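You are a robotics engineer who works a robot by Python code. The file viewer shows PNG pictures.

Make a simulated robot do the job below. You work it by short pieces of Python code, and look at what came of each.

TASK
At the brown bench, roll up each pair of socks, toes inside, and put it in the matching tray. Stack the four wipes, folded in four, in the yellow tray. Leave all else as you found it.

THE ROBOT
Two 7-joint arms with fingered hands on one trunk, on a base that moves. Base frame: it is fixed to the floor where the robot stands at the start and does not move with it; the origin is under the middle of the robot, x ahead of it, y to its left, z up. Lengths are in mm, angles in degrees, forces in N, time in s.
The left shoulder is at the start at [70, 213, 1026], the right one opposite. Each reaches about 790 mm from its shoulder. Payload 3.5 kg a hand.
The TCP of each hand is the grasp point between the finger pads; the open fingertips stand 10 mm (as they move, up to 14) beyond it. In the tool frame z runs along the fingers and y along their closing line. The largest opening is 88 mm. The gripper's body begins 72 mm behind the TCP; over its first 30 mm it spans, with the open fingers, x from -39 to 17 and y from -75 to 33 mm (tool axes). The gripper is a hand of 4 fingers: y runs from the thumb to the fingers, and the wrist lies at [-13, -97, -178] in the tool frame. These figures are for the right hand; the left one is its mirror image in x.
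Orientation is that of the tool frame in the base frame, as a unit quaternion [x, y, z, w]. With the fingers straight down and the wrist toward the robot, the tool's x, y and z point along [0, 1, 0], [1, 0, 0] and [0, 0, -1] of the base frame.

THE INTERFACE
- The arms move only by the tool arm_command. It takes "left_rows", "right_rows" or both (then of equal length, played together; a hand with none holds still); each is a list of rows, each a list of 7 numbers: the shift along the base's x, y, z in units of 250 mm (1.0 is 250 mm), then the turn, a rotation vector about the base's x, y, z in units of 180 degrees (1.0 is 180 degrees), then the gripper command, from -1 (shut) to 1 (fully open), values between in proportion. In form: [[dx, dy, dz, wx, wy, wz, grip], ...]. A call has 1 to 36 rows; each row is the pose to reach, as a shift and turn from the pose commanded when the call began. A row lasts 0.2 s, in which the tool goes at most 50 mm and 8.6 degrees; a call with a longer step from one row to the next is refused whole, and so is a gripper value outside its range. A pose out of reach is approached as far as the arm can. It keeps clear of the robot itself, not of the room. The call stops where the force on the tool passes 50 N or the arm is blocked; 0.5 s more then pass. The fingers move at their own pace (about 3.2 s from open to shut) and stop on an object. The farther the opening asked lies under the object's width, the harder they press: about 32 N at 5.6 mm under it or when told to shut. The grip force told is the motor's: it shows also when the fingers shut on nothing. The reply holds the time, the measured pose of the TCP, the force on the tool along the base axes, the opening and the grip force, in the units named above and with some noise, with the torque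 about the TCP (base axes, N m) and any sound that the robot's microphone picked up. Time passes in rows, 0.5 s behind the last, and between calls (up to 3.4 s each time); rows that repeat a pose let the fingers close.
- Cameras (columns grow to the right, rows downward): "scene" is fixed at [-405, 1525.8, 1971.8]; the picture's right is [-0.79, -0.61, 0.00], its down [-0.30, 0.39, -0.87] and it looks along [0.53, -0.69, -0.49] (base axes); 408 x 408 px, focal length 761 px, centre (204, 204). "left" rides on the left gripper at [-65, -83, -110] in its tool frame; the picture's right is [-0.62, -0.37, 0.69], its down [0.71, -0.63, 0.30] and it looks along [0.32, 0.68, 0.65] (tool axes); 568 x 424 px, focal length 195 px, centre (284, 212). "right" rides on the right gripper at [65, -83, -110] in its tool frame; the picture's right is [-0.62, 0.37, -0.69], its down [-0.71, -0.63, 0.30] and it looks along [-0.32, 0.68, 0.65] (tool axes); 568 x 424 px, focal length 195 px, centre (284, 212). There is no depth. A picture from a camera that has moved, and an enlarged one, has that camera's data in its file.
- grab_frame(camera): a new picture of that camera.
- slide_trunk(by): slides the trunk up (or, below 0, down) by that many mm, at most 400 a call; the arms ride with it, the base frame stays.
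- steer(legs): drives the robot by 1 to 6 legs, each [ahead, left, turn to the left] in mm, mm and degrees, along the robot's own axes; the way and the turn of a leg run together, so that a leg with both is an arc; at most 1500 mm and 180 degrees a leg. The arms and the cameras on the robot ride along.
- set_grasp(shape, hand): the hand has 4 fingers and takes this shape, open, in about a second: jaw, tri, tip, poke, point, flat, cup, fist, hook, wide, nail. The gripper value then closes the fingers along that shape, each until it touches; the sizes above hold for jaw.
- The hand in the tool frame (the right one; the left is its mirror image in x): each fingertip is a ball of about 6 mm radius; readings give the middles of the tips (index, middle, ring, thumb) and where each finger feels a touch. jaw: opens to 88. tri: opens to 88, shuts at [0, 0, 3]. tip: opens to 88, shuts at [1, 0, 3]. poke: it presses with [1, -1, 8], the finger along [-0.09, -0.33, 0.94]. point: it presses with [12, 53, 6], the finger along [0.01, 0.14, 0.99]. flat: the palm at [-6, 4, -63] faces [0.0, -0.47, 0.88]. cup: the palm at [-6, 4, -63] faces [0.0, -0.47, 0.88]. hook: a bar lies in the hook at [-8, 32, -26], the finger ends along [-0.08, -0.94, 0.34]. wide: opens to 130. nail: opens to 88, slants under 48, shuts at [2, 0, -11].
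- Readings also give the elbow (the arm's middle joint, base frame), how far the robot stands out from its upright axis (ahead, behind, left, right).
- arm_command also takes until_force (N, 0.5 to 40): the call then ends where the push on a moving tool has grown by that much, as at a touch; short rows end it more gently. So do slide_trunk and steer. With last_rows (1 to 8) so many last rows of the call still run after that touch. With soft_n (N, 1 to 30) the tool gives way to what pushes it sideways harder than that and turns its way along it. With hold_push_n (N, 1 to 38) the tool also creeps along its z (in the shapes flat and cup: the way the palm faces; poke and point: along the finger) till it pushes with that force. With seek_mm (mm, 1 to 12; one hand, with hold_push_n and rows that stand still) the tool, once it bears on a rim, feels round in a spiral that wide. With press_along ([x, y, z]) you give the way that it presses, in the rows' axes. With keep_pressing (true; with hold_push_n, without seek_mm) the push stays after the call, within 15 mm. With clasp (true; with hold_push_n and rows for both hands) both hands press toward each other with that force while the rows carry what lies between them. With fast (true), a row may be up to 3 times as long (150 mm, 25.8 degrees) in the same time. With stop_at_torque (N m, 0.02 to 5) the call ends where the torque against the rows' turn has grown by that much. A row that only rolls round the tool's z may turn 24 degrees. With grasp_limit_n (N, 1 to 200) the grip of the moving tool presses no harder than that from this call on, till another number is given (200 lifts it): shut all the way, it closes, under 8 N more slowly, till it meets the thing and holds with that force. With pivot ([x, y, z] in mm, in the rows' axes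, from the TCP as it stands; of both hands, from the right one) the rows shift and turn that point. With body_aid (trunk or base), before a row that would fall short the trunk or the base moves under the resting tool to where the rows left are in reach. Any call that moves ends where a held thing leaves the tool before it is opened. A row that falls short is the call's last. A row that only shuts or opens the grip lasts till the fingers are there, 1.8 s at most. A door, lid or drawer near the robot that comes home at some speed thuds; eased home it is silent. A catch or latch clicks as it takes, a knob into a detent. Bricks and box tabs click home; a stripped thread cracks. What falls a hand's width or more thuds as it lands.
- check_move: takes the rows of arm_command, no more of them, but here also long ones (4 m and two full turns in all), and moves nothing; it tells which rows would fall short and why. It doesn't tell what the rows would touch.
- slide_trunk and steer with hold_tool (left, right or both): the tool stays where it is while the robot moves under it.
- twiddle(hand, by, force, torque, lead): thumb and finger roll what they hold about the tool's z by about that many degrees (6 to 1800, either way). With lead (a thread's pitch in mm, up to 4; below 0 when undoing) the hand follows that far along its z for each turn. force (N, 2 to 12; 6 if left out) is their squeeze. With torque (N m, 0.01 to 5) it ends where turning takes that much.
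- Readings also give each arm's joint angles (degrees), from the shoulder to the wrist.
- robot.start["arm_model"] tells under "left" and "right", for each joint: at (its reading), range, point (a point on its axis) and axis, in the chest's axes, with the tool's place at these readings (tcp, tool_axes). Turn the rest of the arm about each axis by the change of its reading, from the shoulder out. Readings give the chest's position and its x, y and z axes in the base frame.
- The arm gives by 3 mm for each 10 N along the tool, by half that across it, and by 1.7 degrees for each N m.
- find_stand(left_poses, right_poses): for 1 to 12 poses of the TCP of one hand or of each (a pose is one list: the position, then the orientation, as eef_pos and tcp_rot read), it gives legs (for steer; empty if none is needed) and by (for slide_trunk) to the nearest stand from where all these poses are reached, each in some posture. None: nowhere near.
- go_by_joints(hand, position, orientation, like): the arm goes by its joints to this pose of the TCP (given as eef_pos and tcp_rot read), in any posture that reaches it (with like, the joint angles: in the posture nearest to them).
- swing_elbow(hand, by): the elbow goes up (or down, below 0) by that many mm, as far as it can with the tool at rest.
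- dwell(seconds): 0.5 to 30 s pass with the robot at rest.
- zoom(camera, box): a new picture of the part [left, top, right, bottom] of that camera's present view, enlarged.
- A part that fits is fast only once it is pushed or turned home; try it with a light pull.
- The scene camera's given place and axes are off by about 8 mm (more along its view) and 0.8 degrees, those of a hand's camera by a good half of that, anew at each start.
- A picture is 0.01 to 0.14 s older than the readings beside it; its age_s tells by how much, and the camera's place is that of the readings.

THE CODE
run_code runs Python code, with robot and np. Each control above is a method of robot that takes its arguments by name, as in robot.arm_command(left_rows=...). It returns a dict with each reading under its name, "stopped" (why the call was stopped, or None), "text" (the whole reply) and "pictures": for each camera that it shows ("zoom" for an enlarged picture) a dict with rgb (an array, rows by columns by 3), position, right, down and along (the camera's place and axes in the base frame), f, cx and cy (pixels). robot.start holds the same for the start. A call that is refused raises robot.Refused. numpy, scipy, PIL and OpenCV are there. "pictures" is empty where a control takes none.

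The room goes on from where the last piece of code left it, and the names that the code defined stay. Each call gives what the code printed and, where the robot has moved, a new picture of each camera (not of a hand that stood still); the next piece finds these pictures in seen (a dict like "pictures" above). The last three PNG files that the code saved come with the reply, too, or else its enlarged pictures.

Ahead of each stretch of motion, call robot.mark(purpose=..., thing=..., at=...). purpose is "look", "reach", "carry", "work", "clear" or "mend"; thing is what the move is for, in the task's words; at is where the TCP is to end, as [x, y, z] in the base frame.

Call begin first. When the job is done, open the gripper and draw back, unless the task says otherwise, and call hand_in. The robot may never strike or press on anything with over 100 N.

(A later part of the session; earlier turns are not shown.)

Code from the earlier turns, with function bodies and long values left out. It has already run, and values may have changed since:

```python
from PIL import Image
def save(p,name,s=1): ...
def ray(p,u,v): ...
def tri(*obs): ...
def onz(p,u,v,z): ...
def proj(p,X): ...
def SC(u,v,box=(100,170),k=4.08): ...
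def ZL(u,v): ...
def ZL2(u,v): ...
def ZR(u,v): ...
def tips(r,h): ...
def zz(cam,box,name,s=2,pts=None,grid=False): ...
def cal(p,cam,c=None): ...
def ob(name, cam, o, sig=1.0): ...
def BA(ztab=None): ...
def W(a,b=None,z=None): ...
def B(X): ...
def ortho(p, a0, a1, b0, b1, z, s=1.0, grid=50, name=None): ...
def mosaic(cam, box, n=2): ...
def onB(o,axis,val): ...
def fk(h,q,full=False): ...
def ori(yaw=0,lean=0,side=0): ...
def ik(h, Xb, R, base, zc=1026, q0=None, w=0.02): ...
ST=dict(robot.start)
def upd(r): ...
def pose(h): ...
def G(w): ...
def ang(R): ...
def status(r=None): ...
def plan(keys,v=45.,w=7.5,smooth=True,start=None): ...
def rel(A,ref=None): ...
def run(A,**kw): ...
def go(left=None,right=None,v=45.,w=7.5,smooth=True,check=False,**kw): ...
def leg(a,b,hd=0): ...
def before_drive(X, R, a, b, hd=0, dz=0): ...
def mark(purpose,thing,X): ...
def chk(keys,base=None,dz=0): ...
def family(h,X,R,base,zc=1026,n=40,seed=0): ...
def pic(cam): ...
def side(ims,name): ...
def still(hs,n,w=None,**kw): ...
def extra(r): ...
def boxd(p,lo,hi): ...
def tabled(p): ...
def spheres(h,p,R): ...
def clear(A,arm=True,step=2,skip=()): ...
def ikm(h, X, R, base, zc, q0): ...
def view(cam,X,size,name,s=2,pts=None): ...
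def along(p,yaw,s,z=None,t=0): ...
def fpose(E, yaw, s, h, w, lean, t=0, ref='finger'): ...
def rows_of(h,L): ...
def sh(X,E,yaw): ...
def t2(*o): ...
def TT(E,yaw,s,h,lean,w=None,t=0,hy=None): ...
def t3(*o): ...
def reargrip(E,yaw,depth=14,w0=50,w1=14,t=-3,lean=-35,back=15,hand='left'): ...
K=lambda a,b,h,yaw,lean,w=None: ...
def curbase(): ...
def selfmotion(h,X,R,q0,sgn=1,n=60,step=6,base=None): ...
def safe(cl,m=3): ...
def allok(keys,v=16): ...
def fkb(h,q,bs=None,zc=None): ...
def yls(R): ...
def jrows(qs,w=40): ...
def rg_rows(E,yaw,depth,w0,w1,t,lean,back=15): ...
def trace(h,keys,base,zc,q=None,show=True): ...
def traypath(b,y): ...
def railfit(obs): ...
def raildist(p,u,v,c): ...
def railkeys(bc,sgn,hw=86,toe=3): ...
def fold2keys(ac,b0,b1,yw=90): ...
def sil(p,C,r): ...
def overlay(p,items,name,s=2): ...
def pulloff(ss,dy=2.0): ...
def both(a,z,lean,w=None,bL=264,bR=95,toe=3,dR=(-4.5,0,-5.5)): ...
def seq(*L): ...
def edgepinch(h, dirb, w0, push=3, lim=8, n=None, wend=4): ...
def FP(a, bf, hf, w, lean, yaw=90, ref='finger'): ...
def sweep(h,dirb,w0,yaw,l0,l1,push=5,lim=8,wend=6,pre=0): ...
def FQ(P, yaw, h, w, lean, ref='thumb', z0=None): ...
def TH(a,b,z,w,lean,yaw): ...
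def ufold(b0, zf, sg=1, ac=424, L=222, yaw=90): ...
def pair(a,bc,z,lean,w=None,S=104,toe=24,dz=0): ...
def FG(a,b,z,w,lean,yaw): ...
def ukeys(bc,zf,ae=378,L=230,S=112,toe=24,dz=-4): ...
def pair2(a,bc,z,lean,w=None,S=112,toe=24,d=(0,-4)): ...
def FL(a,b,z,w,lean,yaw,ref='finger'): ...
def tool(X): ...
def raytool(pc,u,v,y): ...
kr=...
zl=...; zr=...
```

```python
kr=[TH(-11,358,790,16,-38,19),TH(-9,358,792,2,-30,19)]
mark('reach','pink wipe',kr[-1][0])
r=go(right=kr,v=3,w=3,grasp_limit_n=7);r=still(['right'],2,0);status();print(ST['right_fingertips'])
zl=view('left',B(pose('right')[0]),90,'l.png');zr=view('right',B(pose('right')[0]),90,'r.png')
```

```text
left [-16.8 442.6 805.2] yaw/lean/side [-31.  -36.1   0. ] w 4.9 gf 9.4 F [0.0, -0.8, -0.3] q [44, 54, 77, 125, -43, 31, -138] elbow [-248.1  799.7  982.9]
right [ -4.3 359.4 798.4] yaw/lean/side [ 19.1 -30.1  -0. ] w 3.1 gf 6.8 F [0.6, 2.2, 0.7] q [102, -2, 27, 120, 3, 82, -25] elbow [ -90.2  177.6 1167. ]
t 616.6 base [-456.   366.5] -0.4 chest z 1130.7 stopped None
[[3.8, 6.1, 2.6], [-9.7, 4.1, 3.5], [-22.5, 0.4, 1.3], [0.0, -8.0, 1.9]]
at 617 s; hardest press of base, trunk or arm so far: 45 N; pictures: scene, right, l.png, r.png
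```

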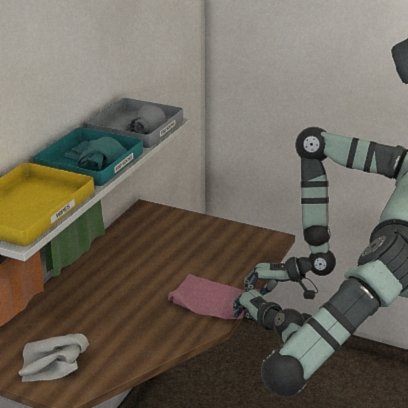

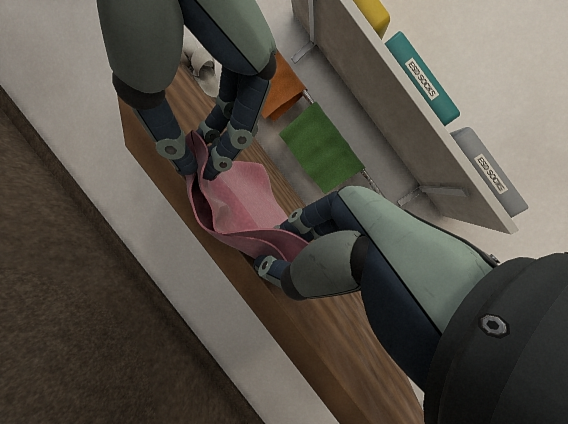

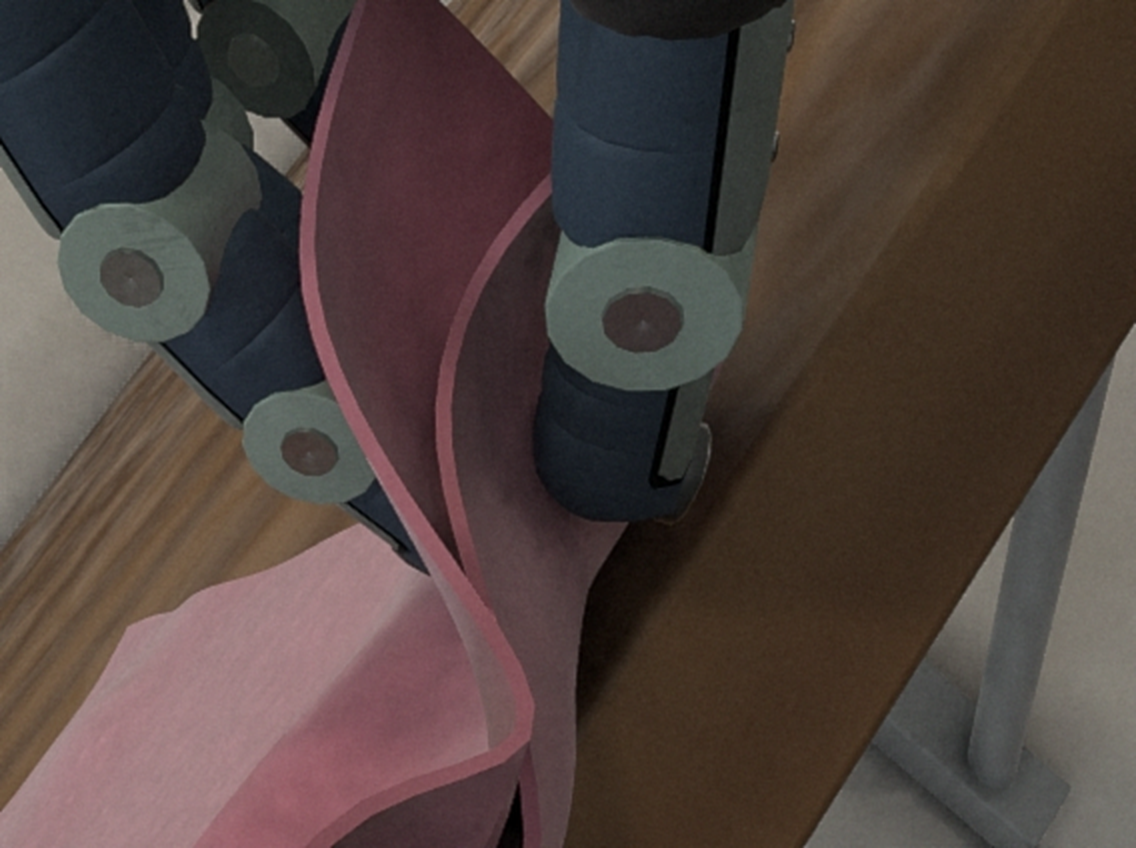

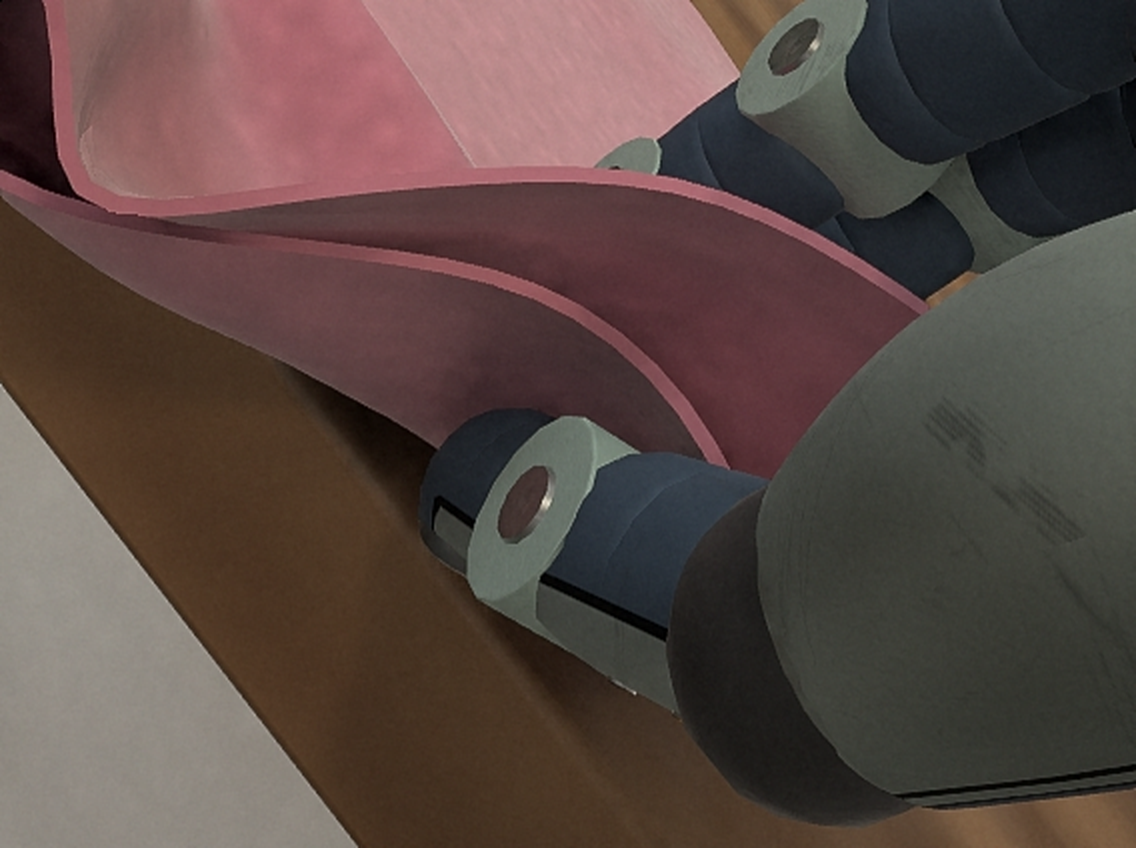

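```python
S_,T_=99,27
ks=seq(pair2(5,402,830,-32,S=92,toe=27,d=(6,-8)),pair2(45,398,890,-34,S=S_,toe=T_,d=(3,-9)),pair2(100,390,975,-37,S=S_,toe=T_,d=(0,-9)),pair2(135,380,1070,-38,S=S_,toe=T_,d=(0,-9)))
if allok(ks,v=22):
    mark('carry','pink wipe',(135,380,1070))
    r=go(**ks,v=22);status()
    zs=view('scene',(135,380,950),400,'s.png')
    pl=pic('left');pr=pic('right')
    Image.fromarray(pl['rgb']).resize((1136,848),Image.BICUBIC).save('l.png')
    Image.fromarray(pr['rgb']).resize((1136,848),Image.BICUBIC).save('r.png')
```

```text
left [ 135.6  428.6 1069.5] yaw/lean/side [-27.3 -37.9   0.2] w 4.7 gf 8.6 F [-0.2, -0.8, -0.3] q [91, 48, 101, 116, 34, 37, -71] elbow [-160.   776.8 1139. ]
right [ 134.1  331.  1059.8] yaw/lean/side [ 26.9 -38.   -0. ] w 2.5 gf 7.1 F [0.3, 2.6, 1.0] q [144, 12, 22, 115, -10, 37, -32] elbow [-190.5  100.5 1349. ]
t 621.9 base [-456.   366.5] -0.4 chest z 1131.1 stopped None
at 623 s; hardest press of base, trunk or arm so far: 45 N; pictures: scene, right, left, s.png, l.png, r.png
```

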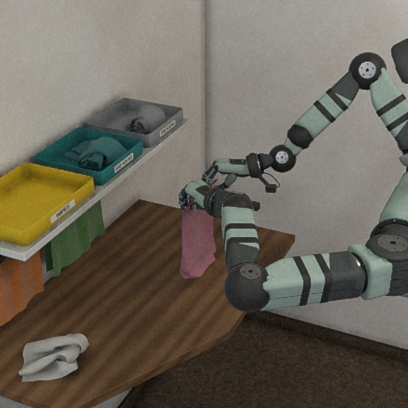

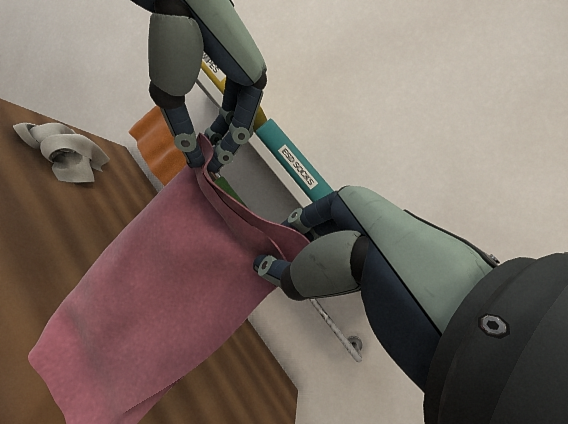

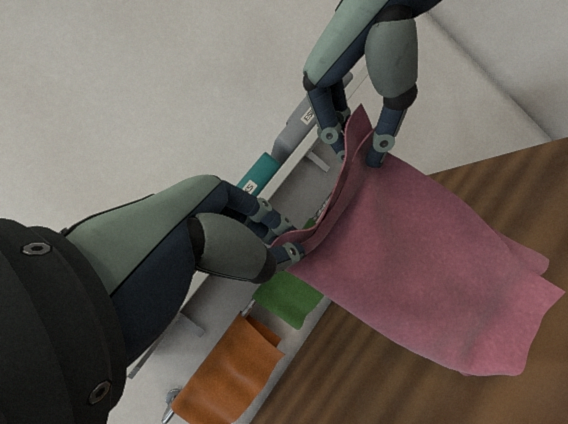

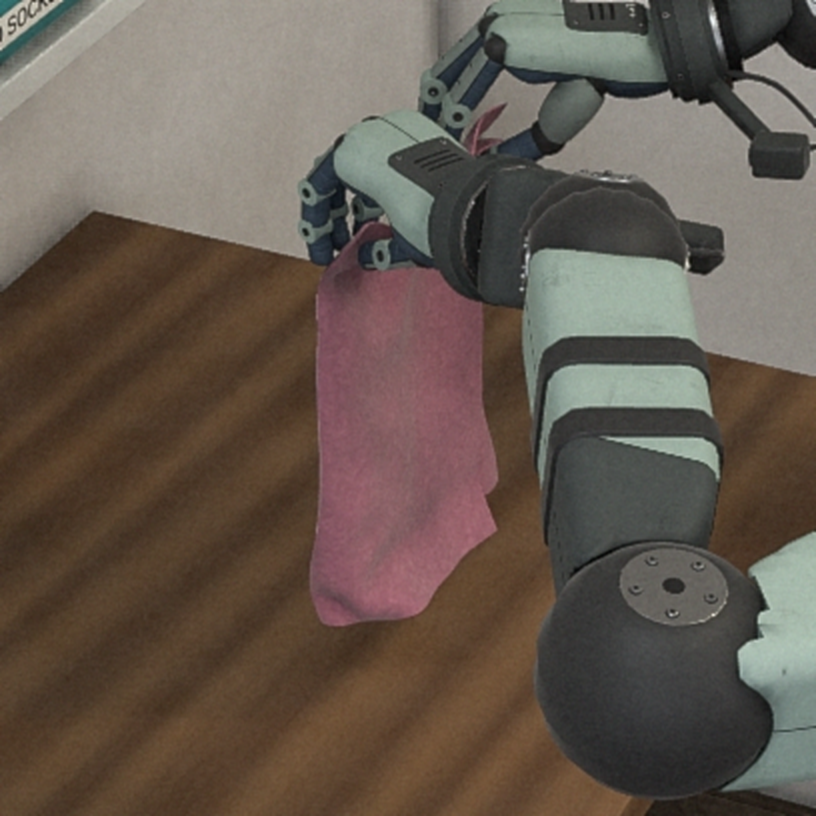

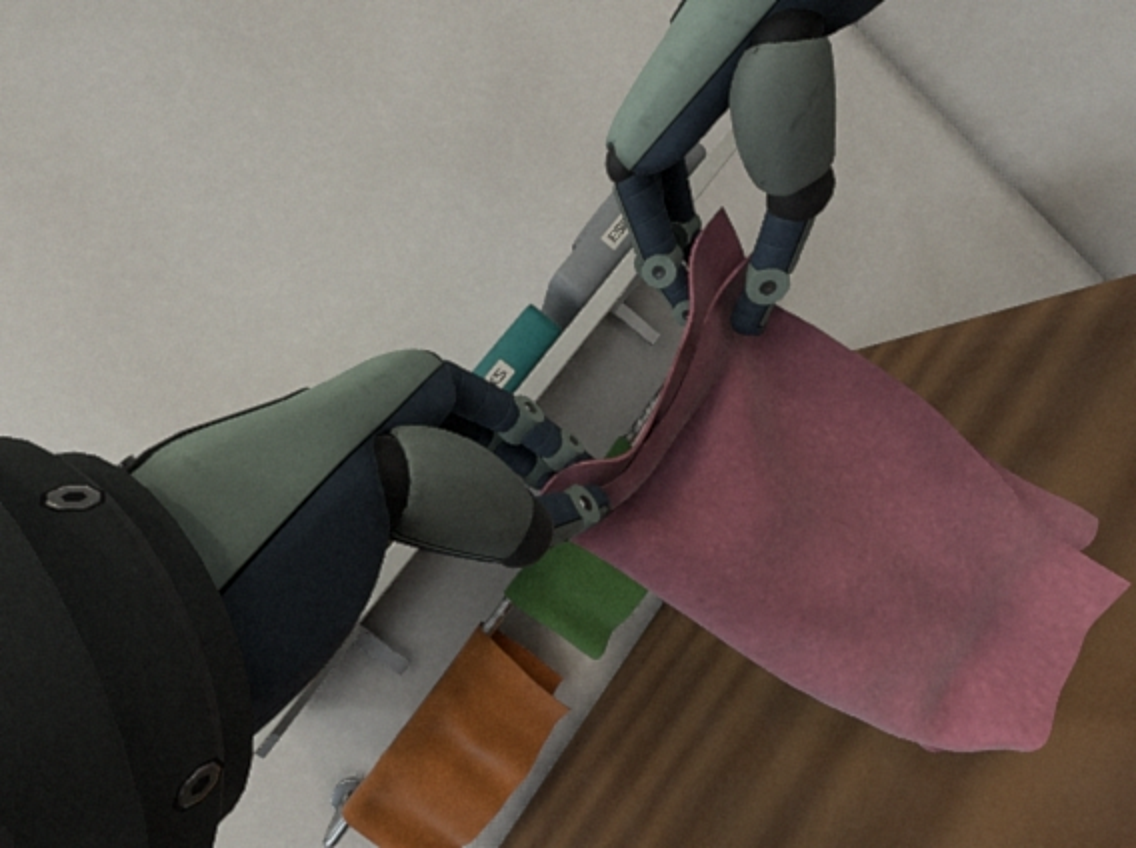

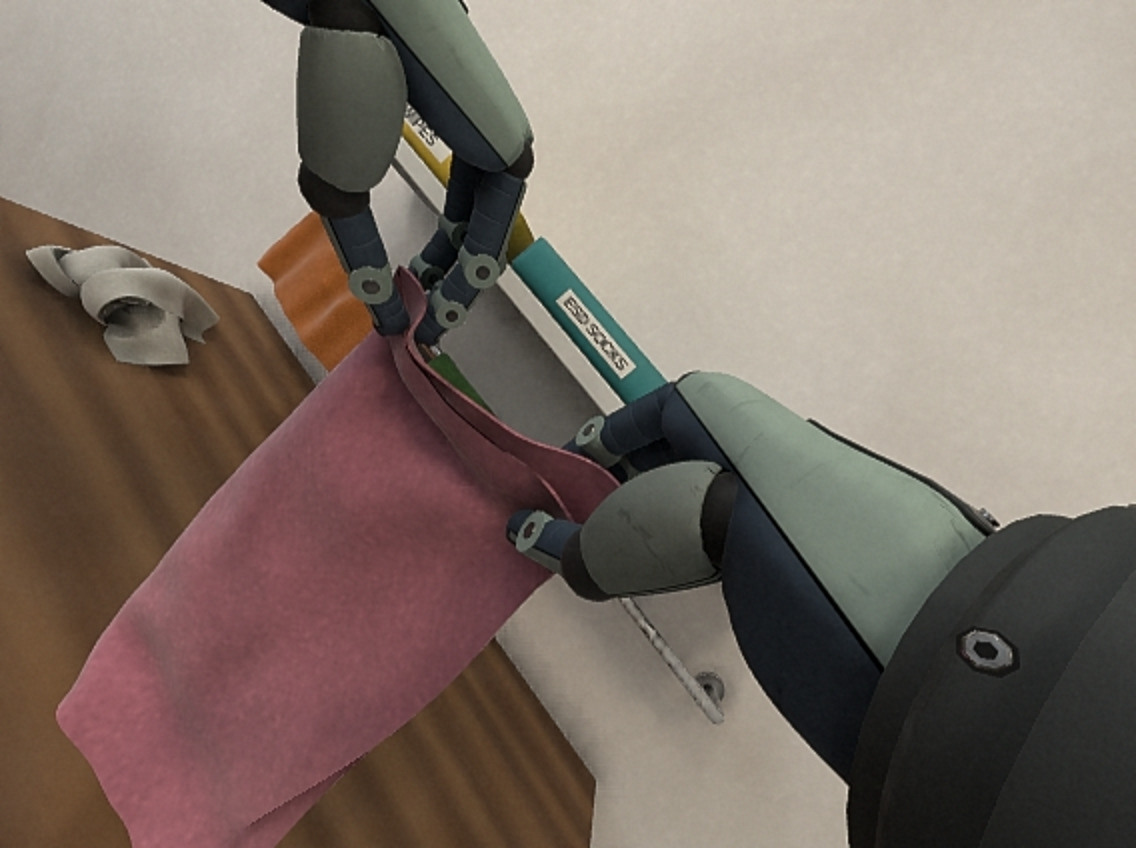

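```python
print('A',t3((pl,1130,583),(zs,496,530)));print('B',t3((pl,1097,527),(zs,496,486)))
print('tip',t3((pl,925,748),(zs,318,622)));print('mid',t3((pl,1042,748),(zs,420,615),(pr,57,715)))
zs=view('scene',(135,380,860),180,'s.png')
```

```text
A (array([123.2, 305.7, 839.3]), [2.0, 2.0])
B (array([132.1, 287. , 853.5]), [2.4, 2.4])
tip (array([164.3, 422.2, 840.5]), [2.2, 2.2])
mid (array([126.4, 392.1, 839.8]), [1.3, 2.3, 1.3])
at 623 s; hardest press of base, trunk or arm so far: 45 N; pictures: s.png
```

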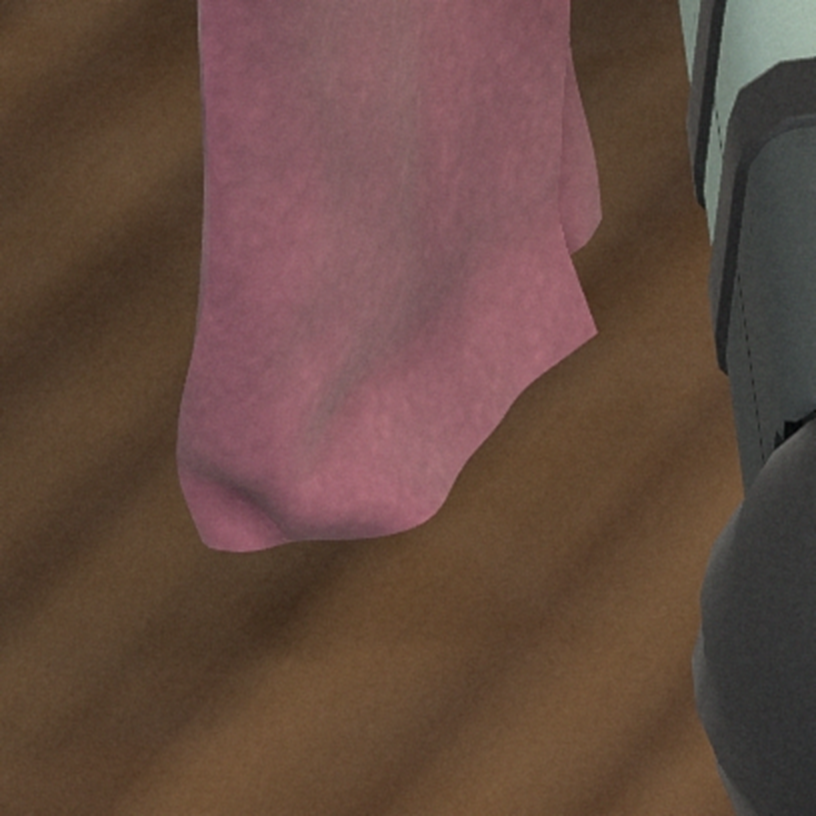

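```python
P=lambda a,bc,z,lean,d=(0,-9),w=None: pair2(a,bc,z,lean,w,S=S_,toe=T_,d=d)
up=seq(P(110,382,1200,-40),P(72,384,1378,-42))
if allok(up,v=40):
    mark('carry','pink wipe',(298,694,1378))
    r=go(**up,v=40)
    r=upd(robot.steer(legs=[leg(-230,680,0)]));status()
    k1=seq(P(340,694,1376,-40),P(368,694,1366,-38),P(376,694,1349,-36),P(394,694,1330,-34),P(422,694,1314,-33))
    if allok(k1,v=12):
        mark('work','pink wipe',(422,694,1314))
        r=go(**k1,v=[16,14,10,10,10]);status()
        zs=view('scene',(400,690,1160),260,'s.png')
        pl=pic('left');pr=pic('right')
        Image.fromarray(pl['rgb']).resize((1136,848),Image.BICUBIC).save('l.png')
        Image.fromarray(pr['rgb']).resize((1136,848),Image.BICUBIC).save('r.png')
```

```text
left [ 290.7  744.7 1380.4] yaw/lean/side [-26.8 -41.8   0.2] w 4.7 gf 8.8 F [0.0, -1.3, -0.5] q [132, 35, 113, 91, 71, 10, -52] elbow [  22.2 1035.7 1314. ]
right [ 293.4  644.8 1371.2] yaw/lean/side [ 27.5 -42.1   0.2] w 2.5 gf 6.6 F [0.4, 3.3, 0.8] q [163, 29, 62, 97, 36, -3, -30] elbow [ -63.3  343.  1386. ]
t 628.5 base [-232.   673.7] 0.2 chest z 1131.6 stopped None
left [ 425.1  745.3 1312.6] yaw/lean/side [-27.2 -32.8   0.3] w 4.7 gf 8.6 F [-0.3, -1.3, 0.0] q [125, 23, 100, 60, 59, 1, -72] elbow [  68.3  977.7 1300. ]
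right [ 424.6  647.5 1303.1] yaw/lean/side [ 27.3 -33.1  -0.3] w 2.3 gf 6.9 F [0.3, 3.1, 0.6] q [144, 17, 58, 69, 30, -12, -42] elbow [  27.4  401.6 1356. ]
t 632.1 base [-231.8  674.1] 0.2 chest z 1131.8 stopped None
at 633 s; hardest press of base, trunk or arm so far: 45 N; pictures: scene, right, left, s.png, l.png, r.png
```

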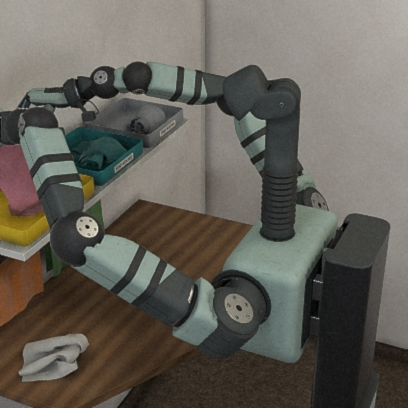

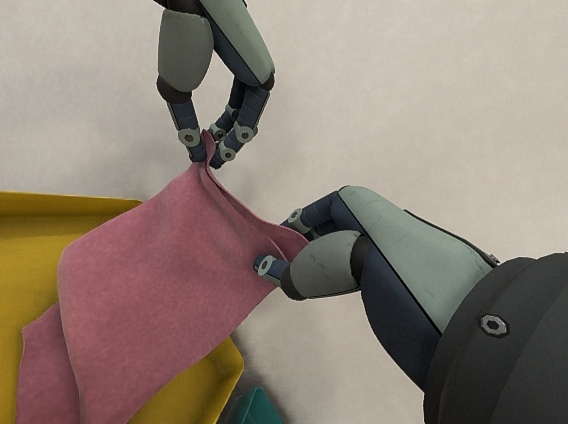

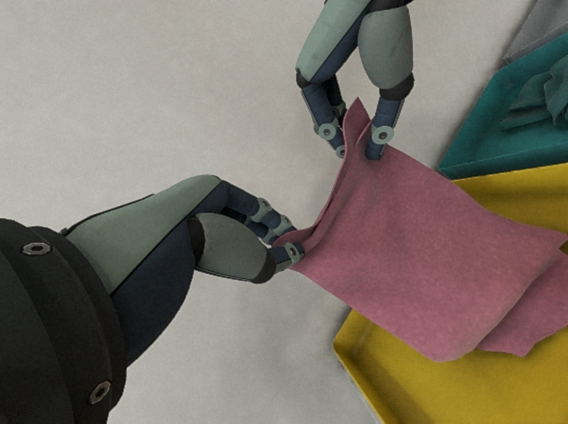

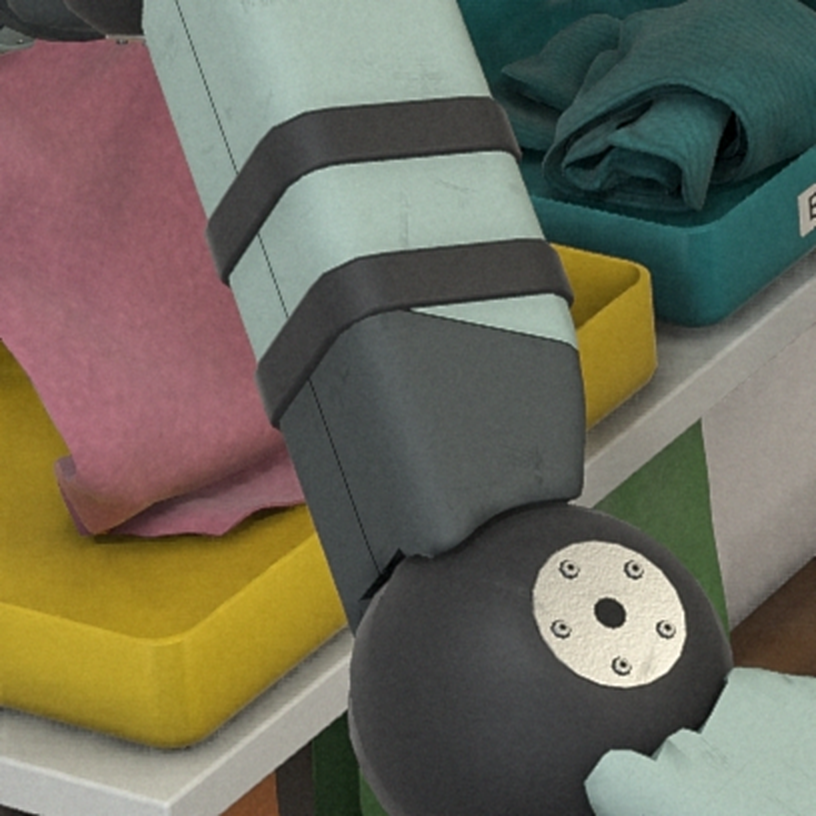

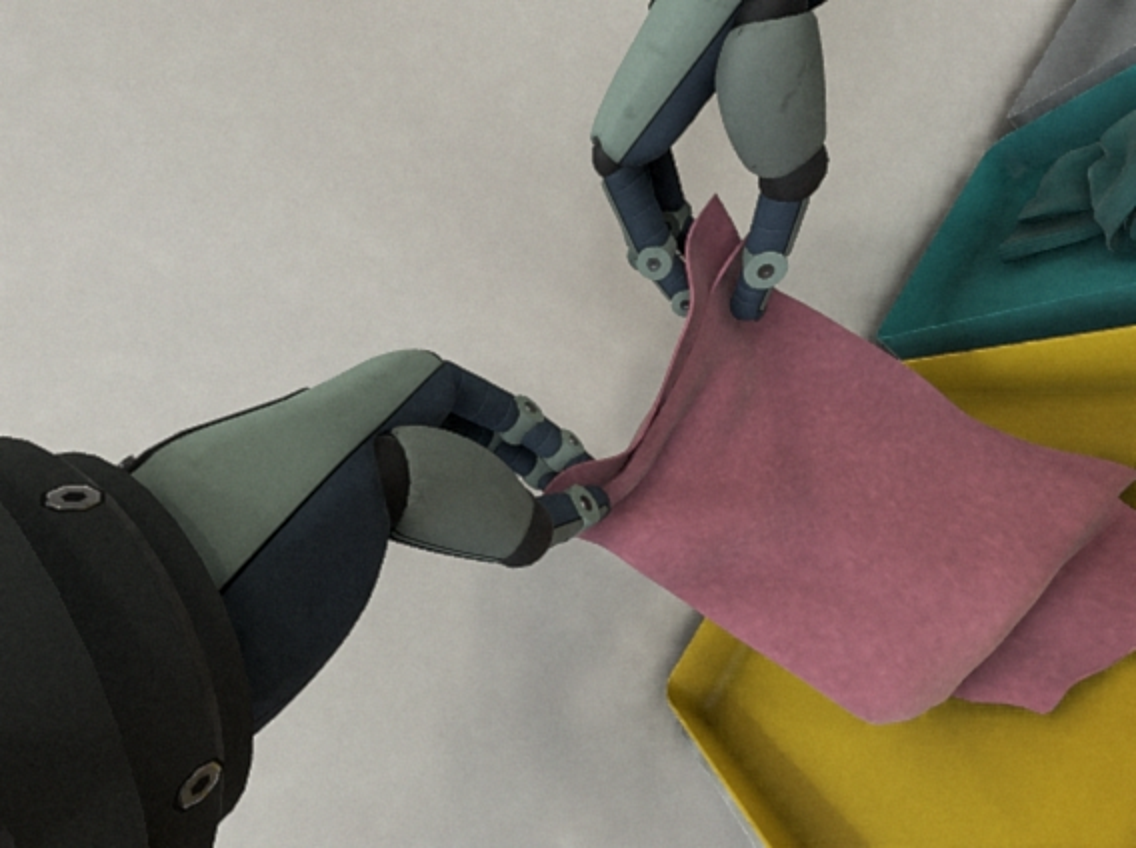

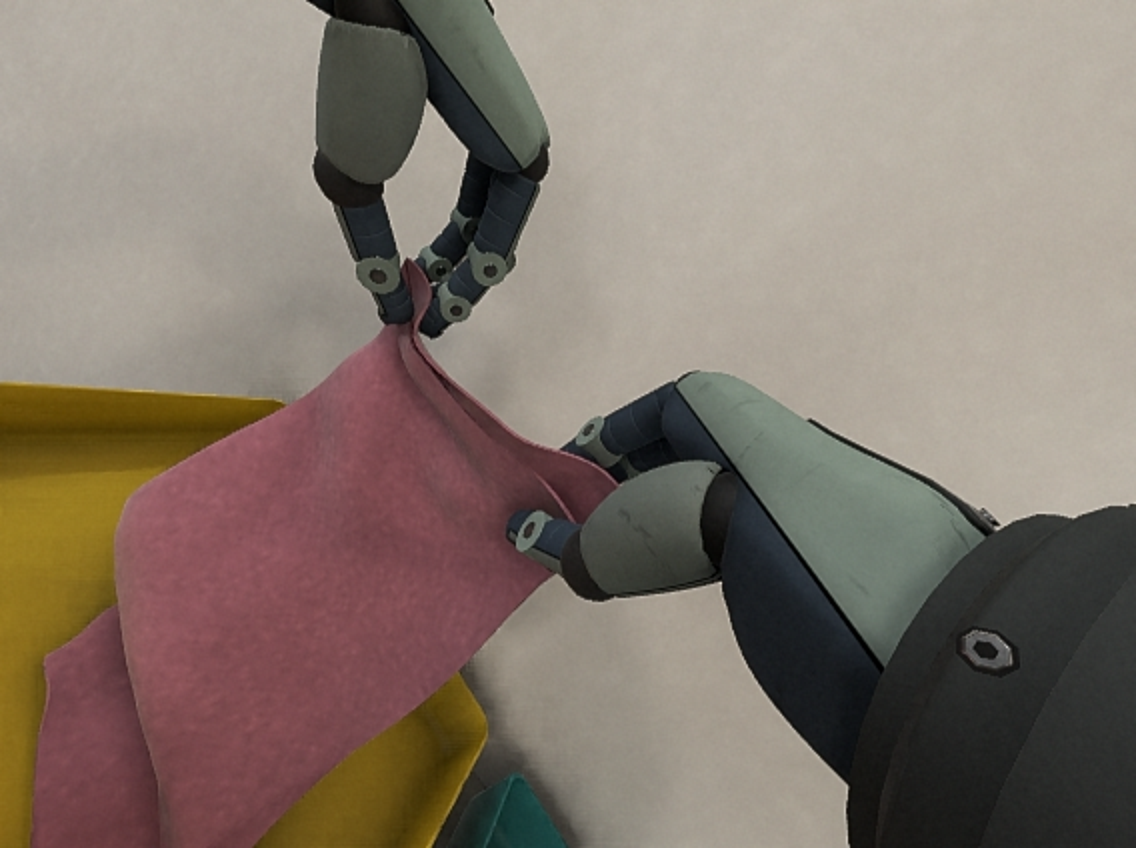

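```python
print('end',t3((pl,1048,712),(pr,47,657),(zs,222,535)));print('belly',t3((pl,872,722),(pr,124,505),(zs,92,533)))
print('kink',onB((zs,30,232),2,1140),onB((zs,30,232),2,1124))
zs=view('scene',(420,700,1140),150,'s.png');zl=view('left',(400,700,1135),200,'l.png');zr=view('right',(400,700,1135),200,'r.png')
```

```text
end (array([ 385. ,  712.3, 1129.2]), [3.0, 0.6, 2.4])
belly (array([ 409.2,  754.7, 1152.2]), [4.5, 4.0, 6.8])
kink [ 449.9  712.  1140. ] [ 469.5  690.  1124. ]
at 633 s; hardest press of base, trunk or arm so far: 45 N; pictures: s.png, l.png, r.png
```

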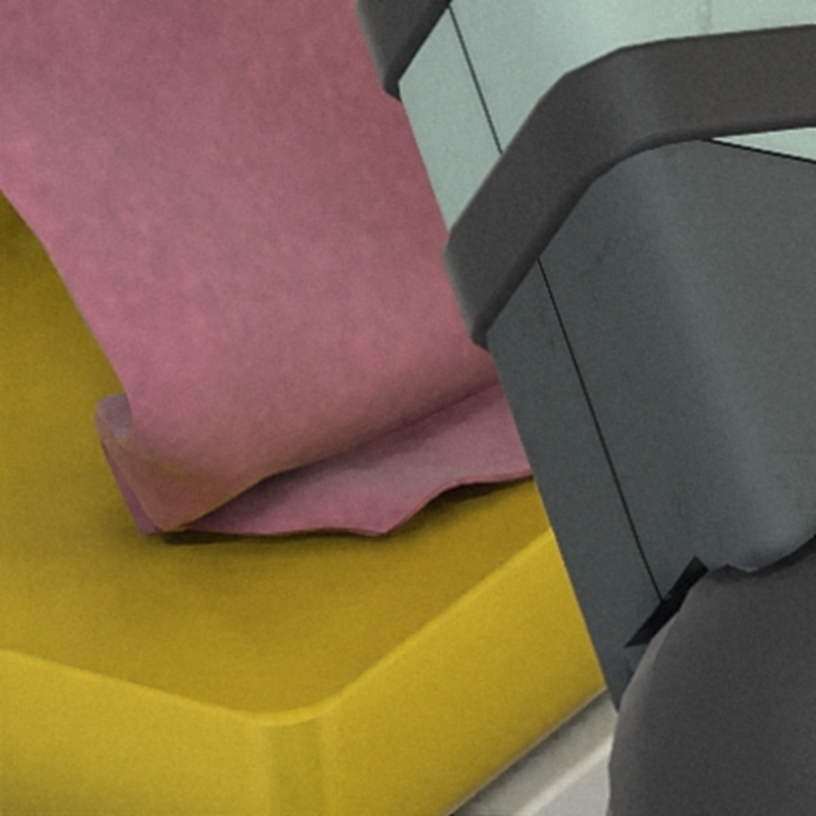

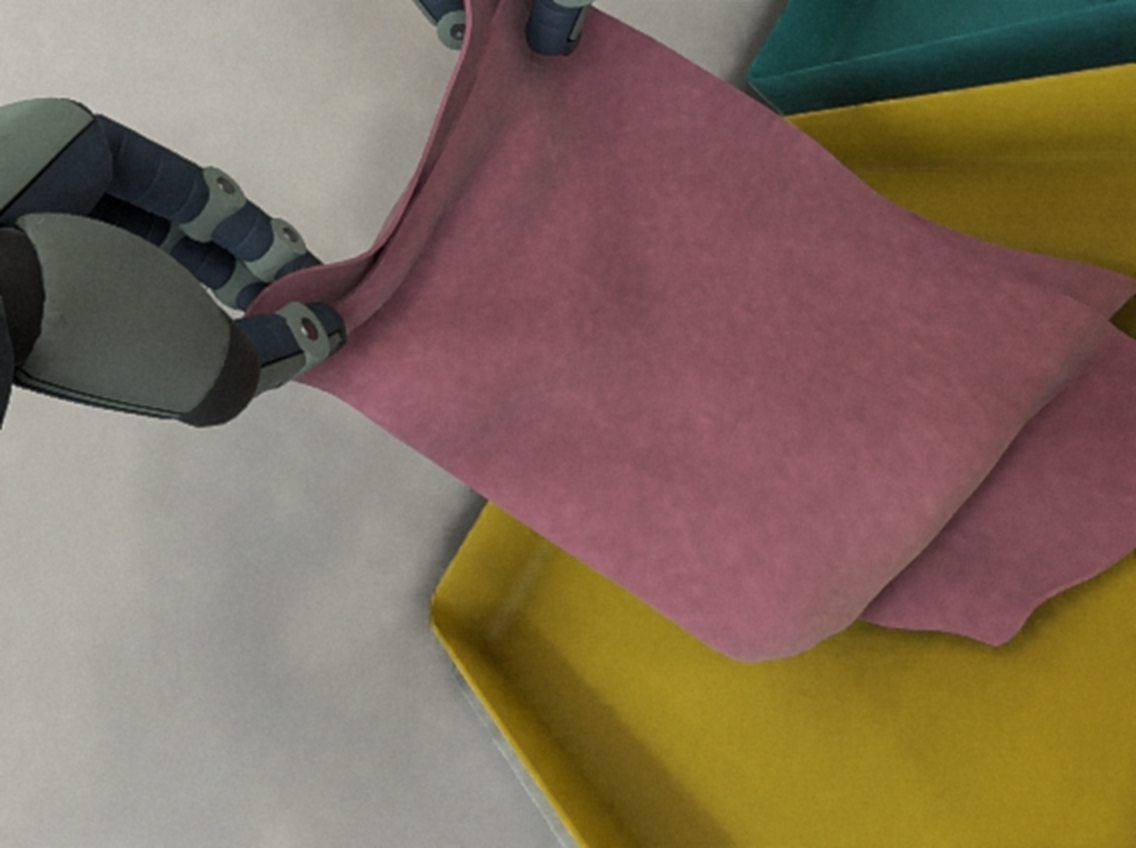

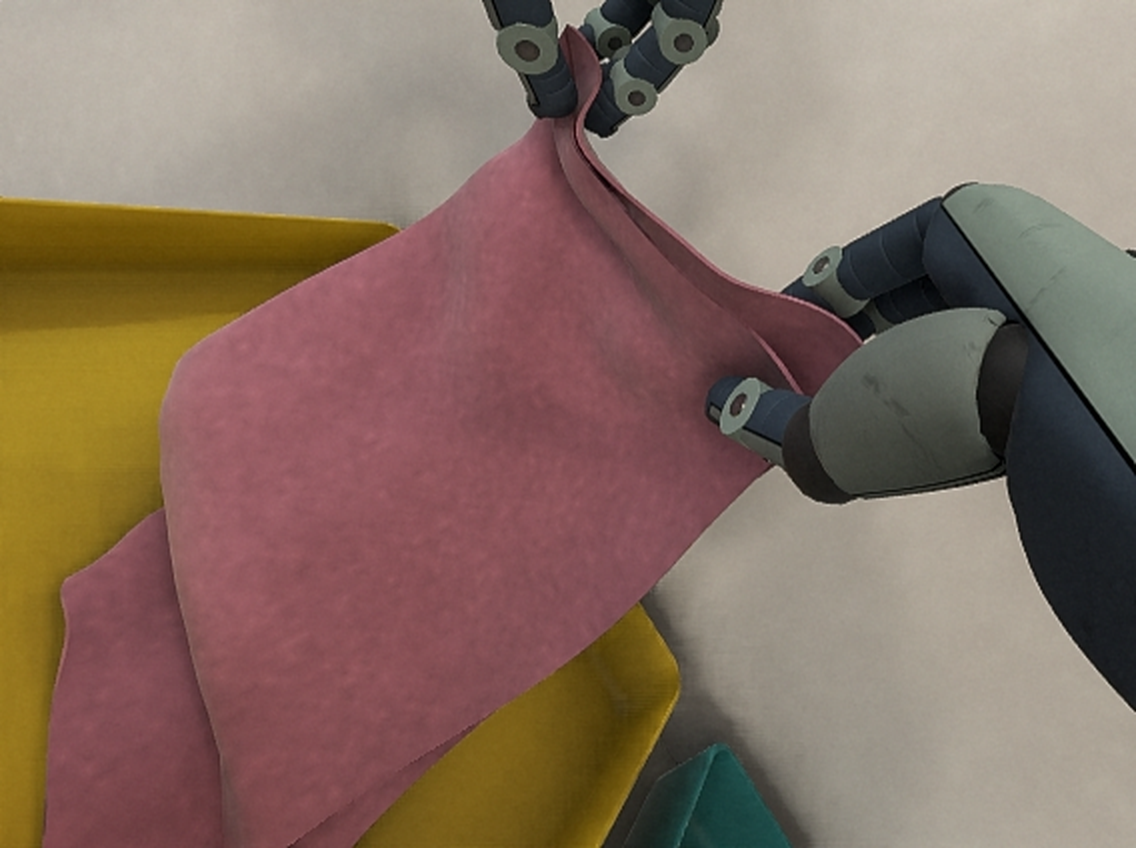

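```python
k0=seq(P(418,694,1355,-35),P(375,694,1400,-39),P(312,696,1398,-42),P(288,696,1368,-43),P(300,696,1346,-42),P(345,696,1336,-39),P(375,696,1310,-36),P(394,696,1287,-33))
if allok(k0,v=16):
    mark('mend','pink wipe',(394,696,1287))
    r=go(**k0,v=[16,22,22,16,12,14,12,10]);status()
    zs=view('scene',(380,690,1160),260,'s.png')
    pl=pic('left');pr=pic('right')
    Image.fromarray(pl['rgb']).resize((1136,848),Image.BICUBIC).save('l.png')
    Image.fromarray(pr['rgb']).resize((1136,848),Image.BICUBIC).save('r.png')
```

```text
left [ 394.5  744.9 1286.7] yaw/lean/side [-26.8 -33.5  -0.4] w 4.7 gf 8.8 F [-0.3, -1.5, -0.5] q [122, 30, 105, 78, 60, 9, -65] elbow [  65.4 1013.2 1277.9]
right [ 395.6  645.5 1279. ] yaw/lean/side [ 26.7 -32.9   0.2] w 2.3 gf 6.7 F [0.4, 2.8, 0.7] q [144, 23, 64, 82, 35, -4, -41] elbow [  20.1  370.3 1349.8]
t 638.3 base [-231.8  674.1] 0.2 chest z 1131.4 stopped None
at 639 s; hardest press of base, trunk or arm so far: 45 N; pictures: scene, right, left, s.png, l.png, r.png
```

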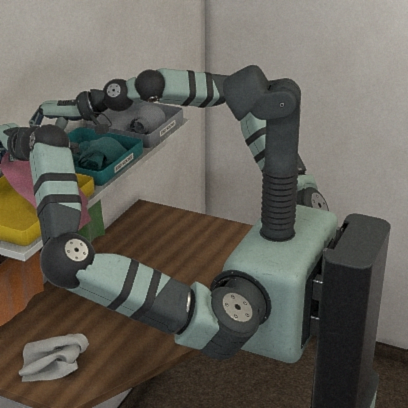

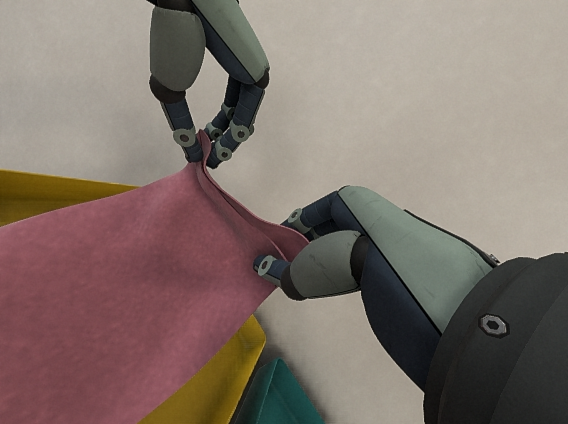

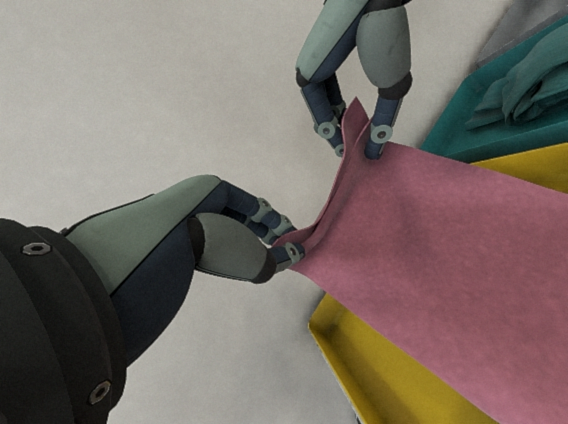

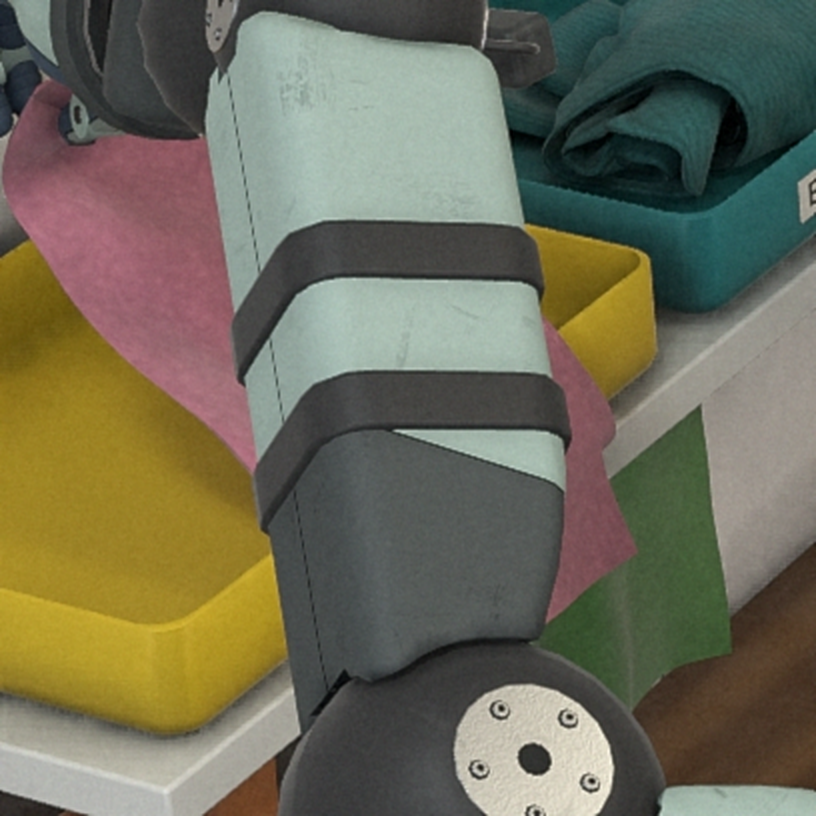

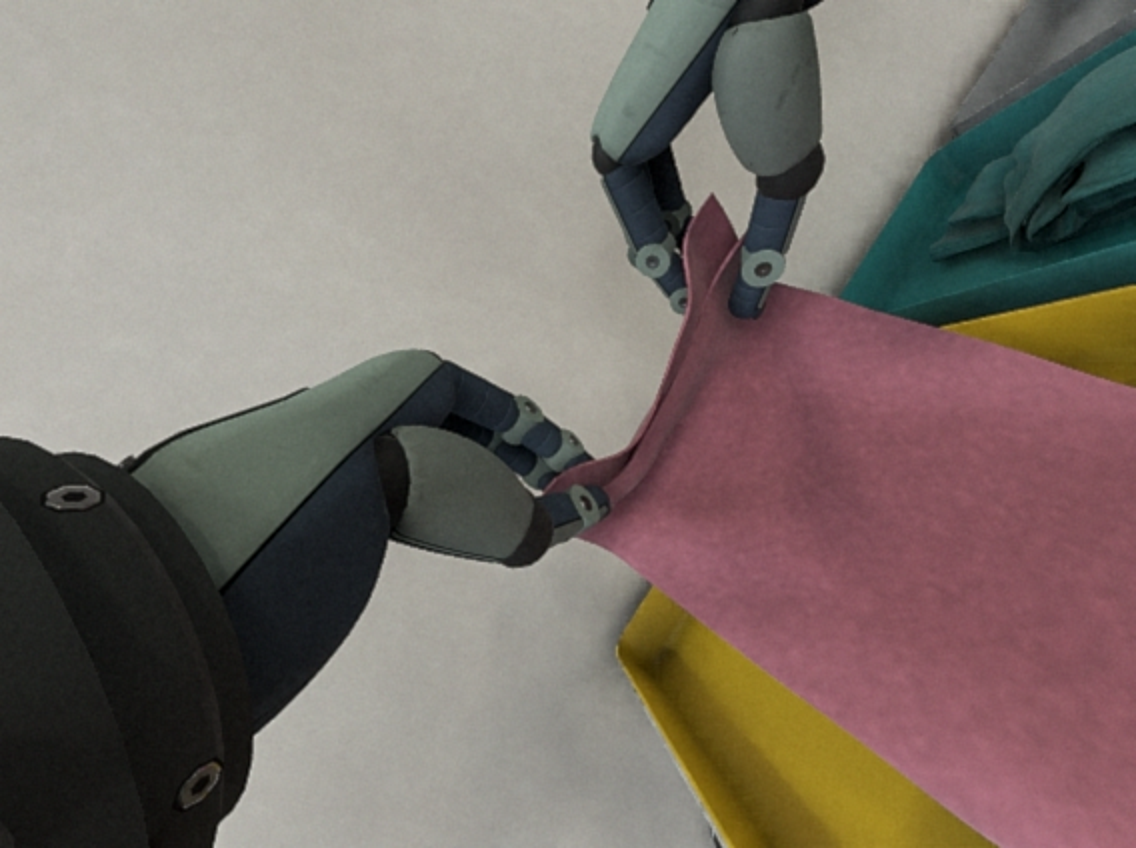

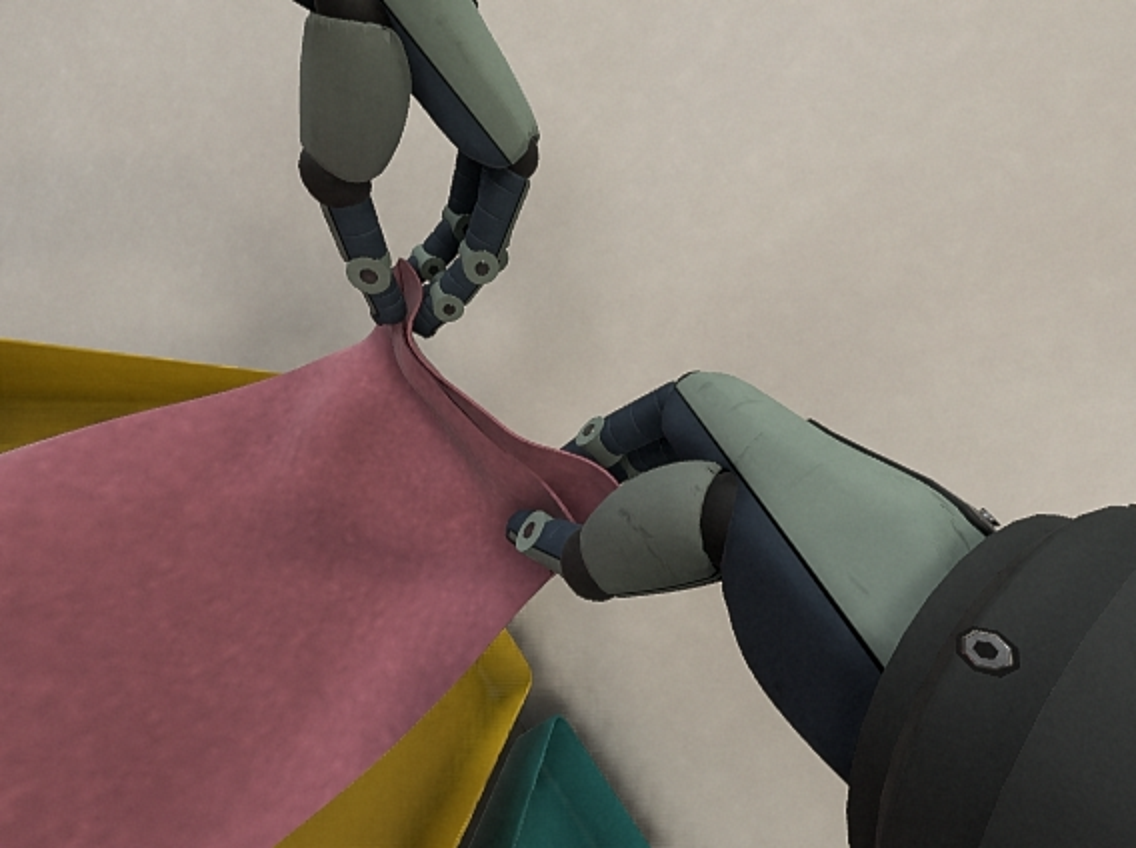

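```python
k0=seq(P(430,696,1294,-33),P(460,696,1306,-33),P(478,696,1316,-33))
if allok(k0,v=10):
    mark('work','pink wipe',(478,696,1316))
    r=go(**k0,v=[12,10,7]);status()
    zs=view('scene',(380,690,1160),260,'s.png')
    pl=pic('left');pr=pic('right')
    Image.fromarray(pl['rgb']).resize((1136,848),Image.BICUBIC).save('l.png')
    Image.fromarray(pr['rgb']).resize((1136,848),Image.BICUBIC).save('r.png')
```

```text
left [ 477.5  746.8 1315.3] yaw/lean/side [-27.  -32.5   0. ] w 4.7 gf 8.9 F [-0.1, -1.4, -0.1] q [126, 8, 92, 29, 54, -12, -83] elbow [  78.5  904.2 1307.1]
right [ 477.1  647.4 1307.5] yaw/lean/side [ 26.8 -33.    0.1] w 2.3 gf 7.3 F [0.3, 3.2, 0.8] q [135, 8, 58, 46, 30, -22, -48] elbow [  61.9  447.  1330. ]
t 641.7 base [-231.8  674.1] 0.2 chest z 1131.4 stopped None
at 642 s; hardest press of base, trunk or arm so far: 45 N; pictures: scene, right, left, s.png, l.png, r.png
```

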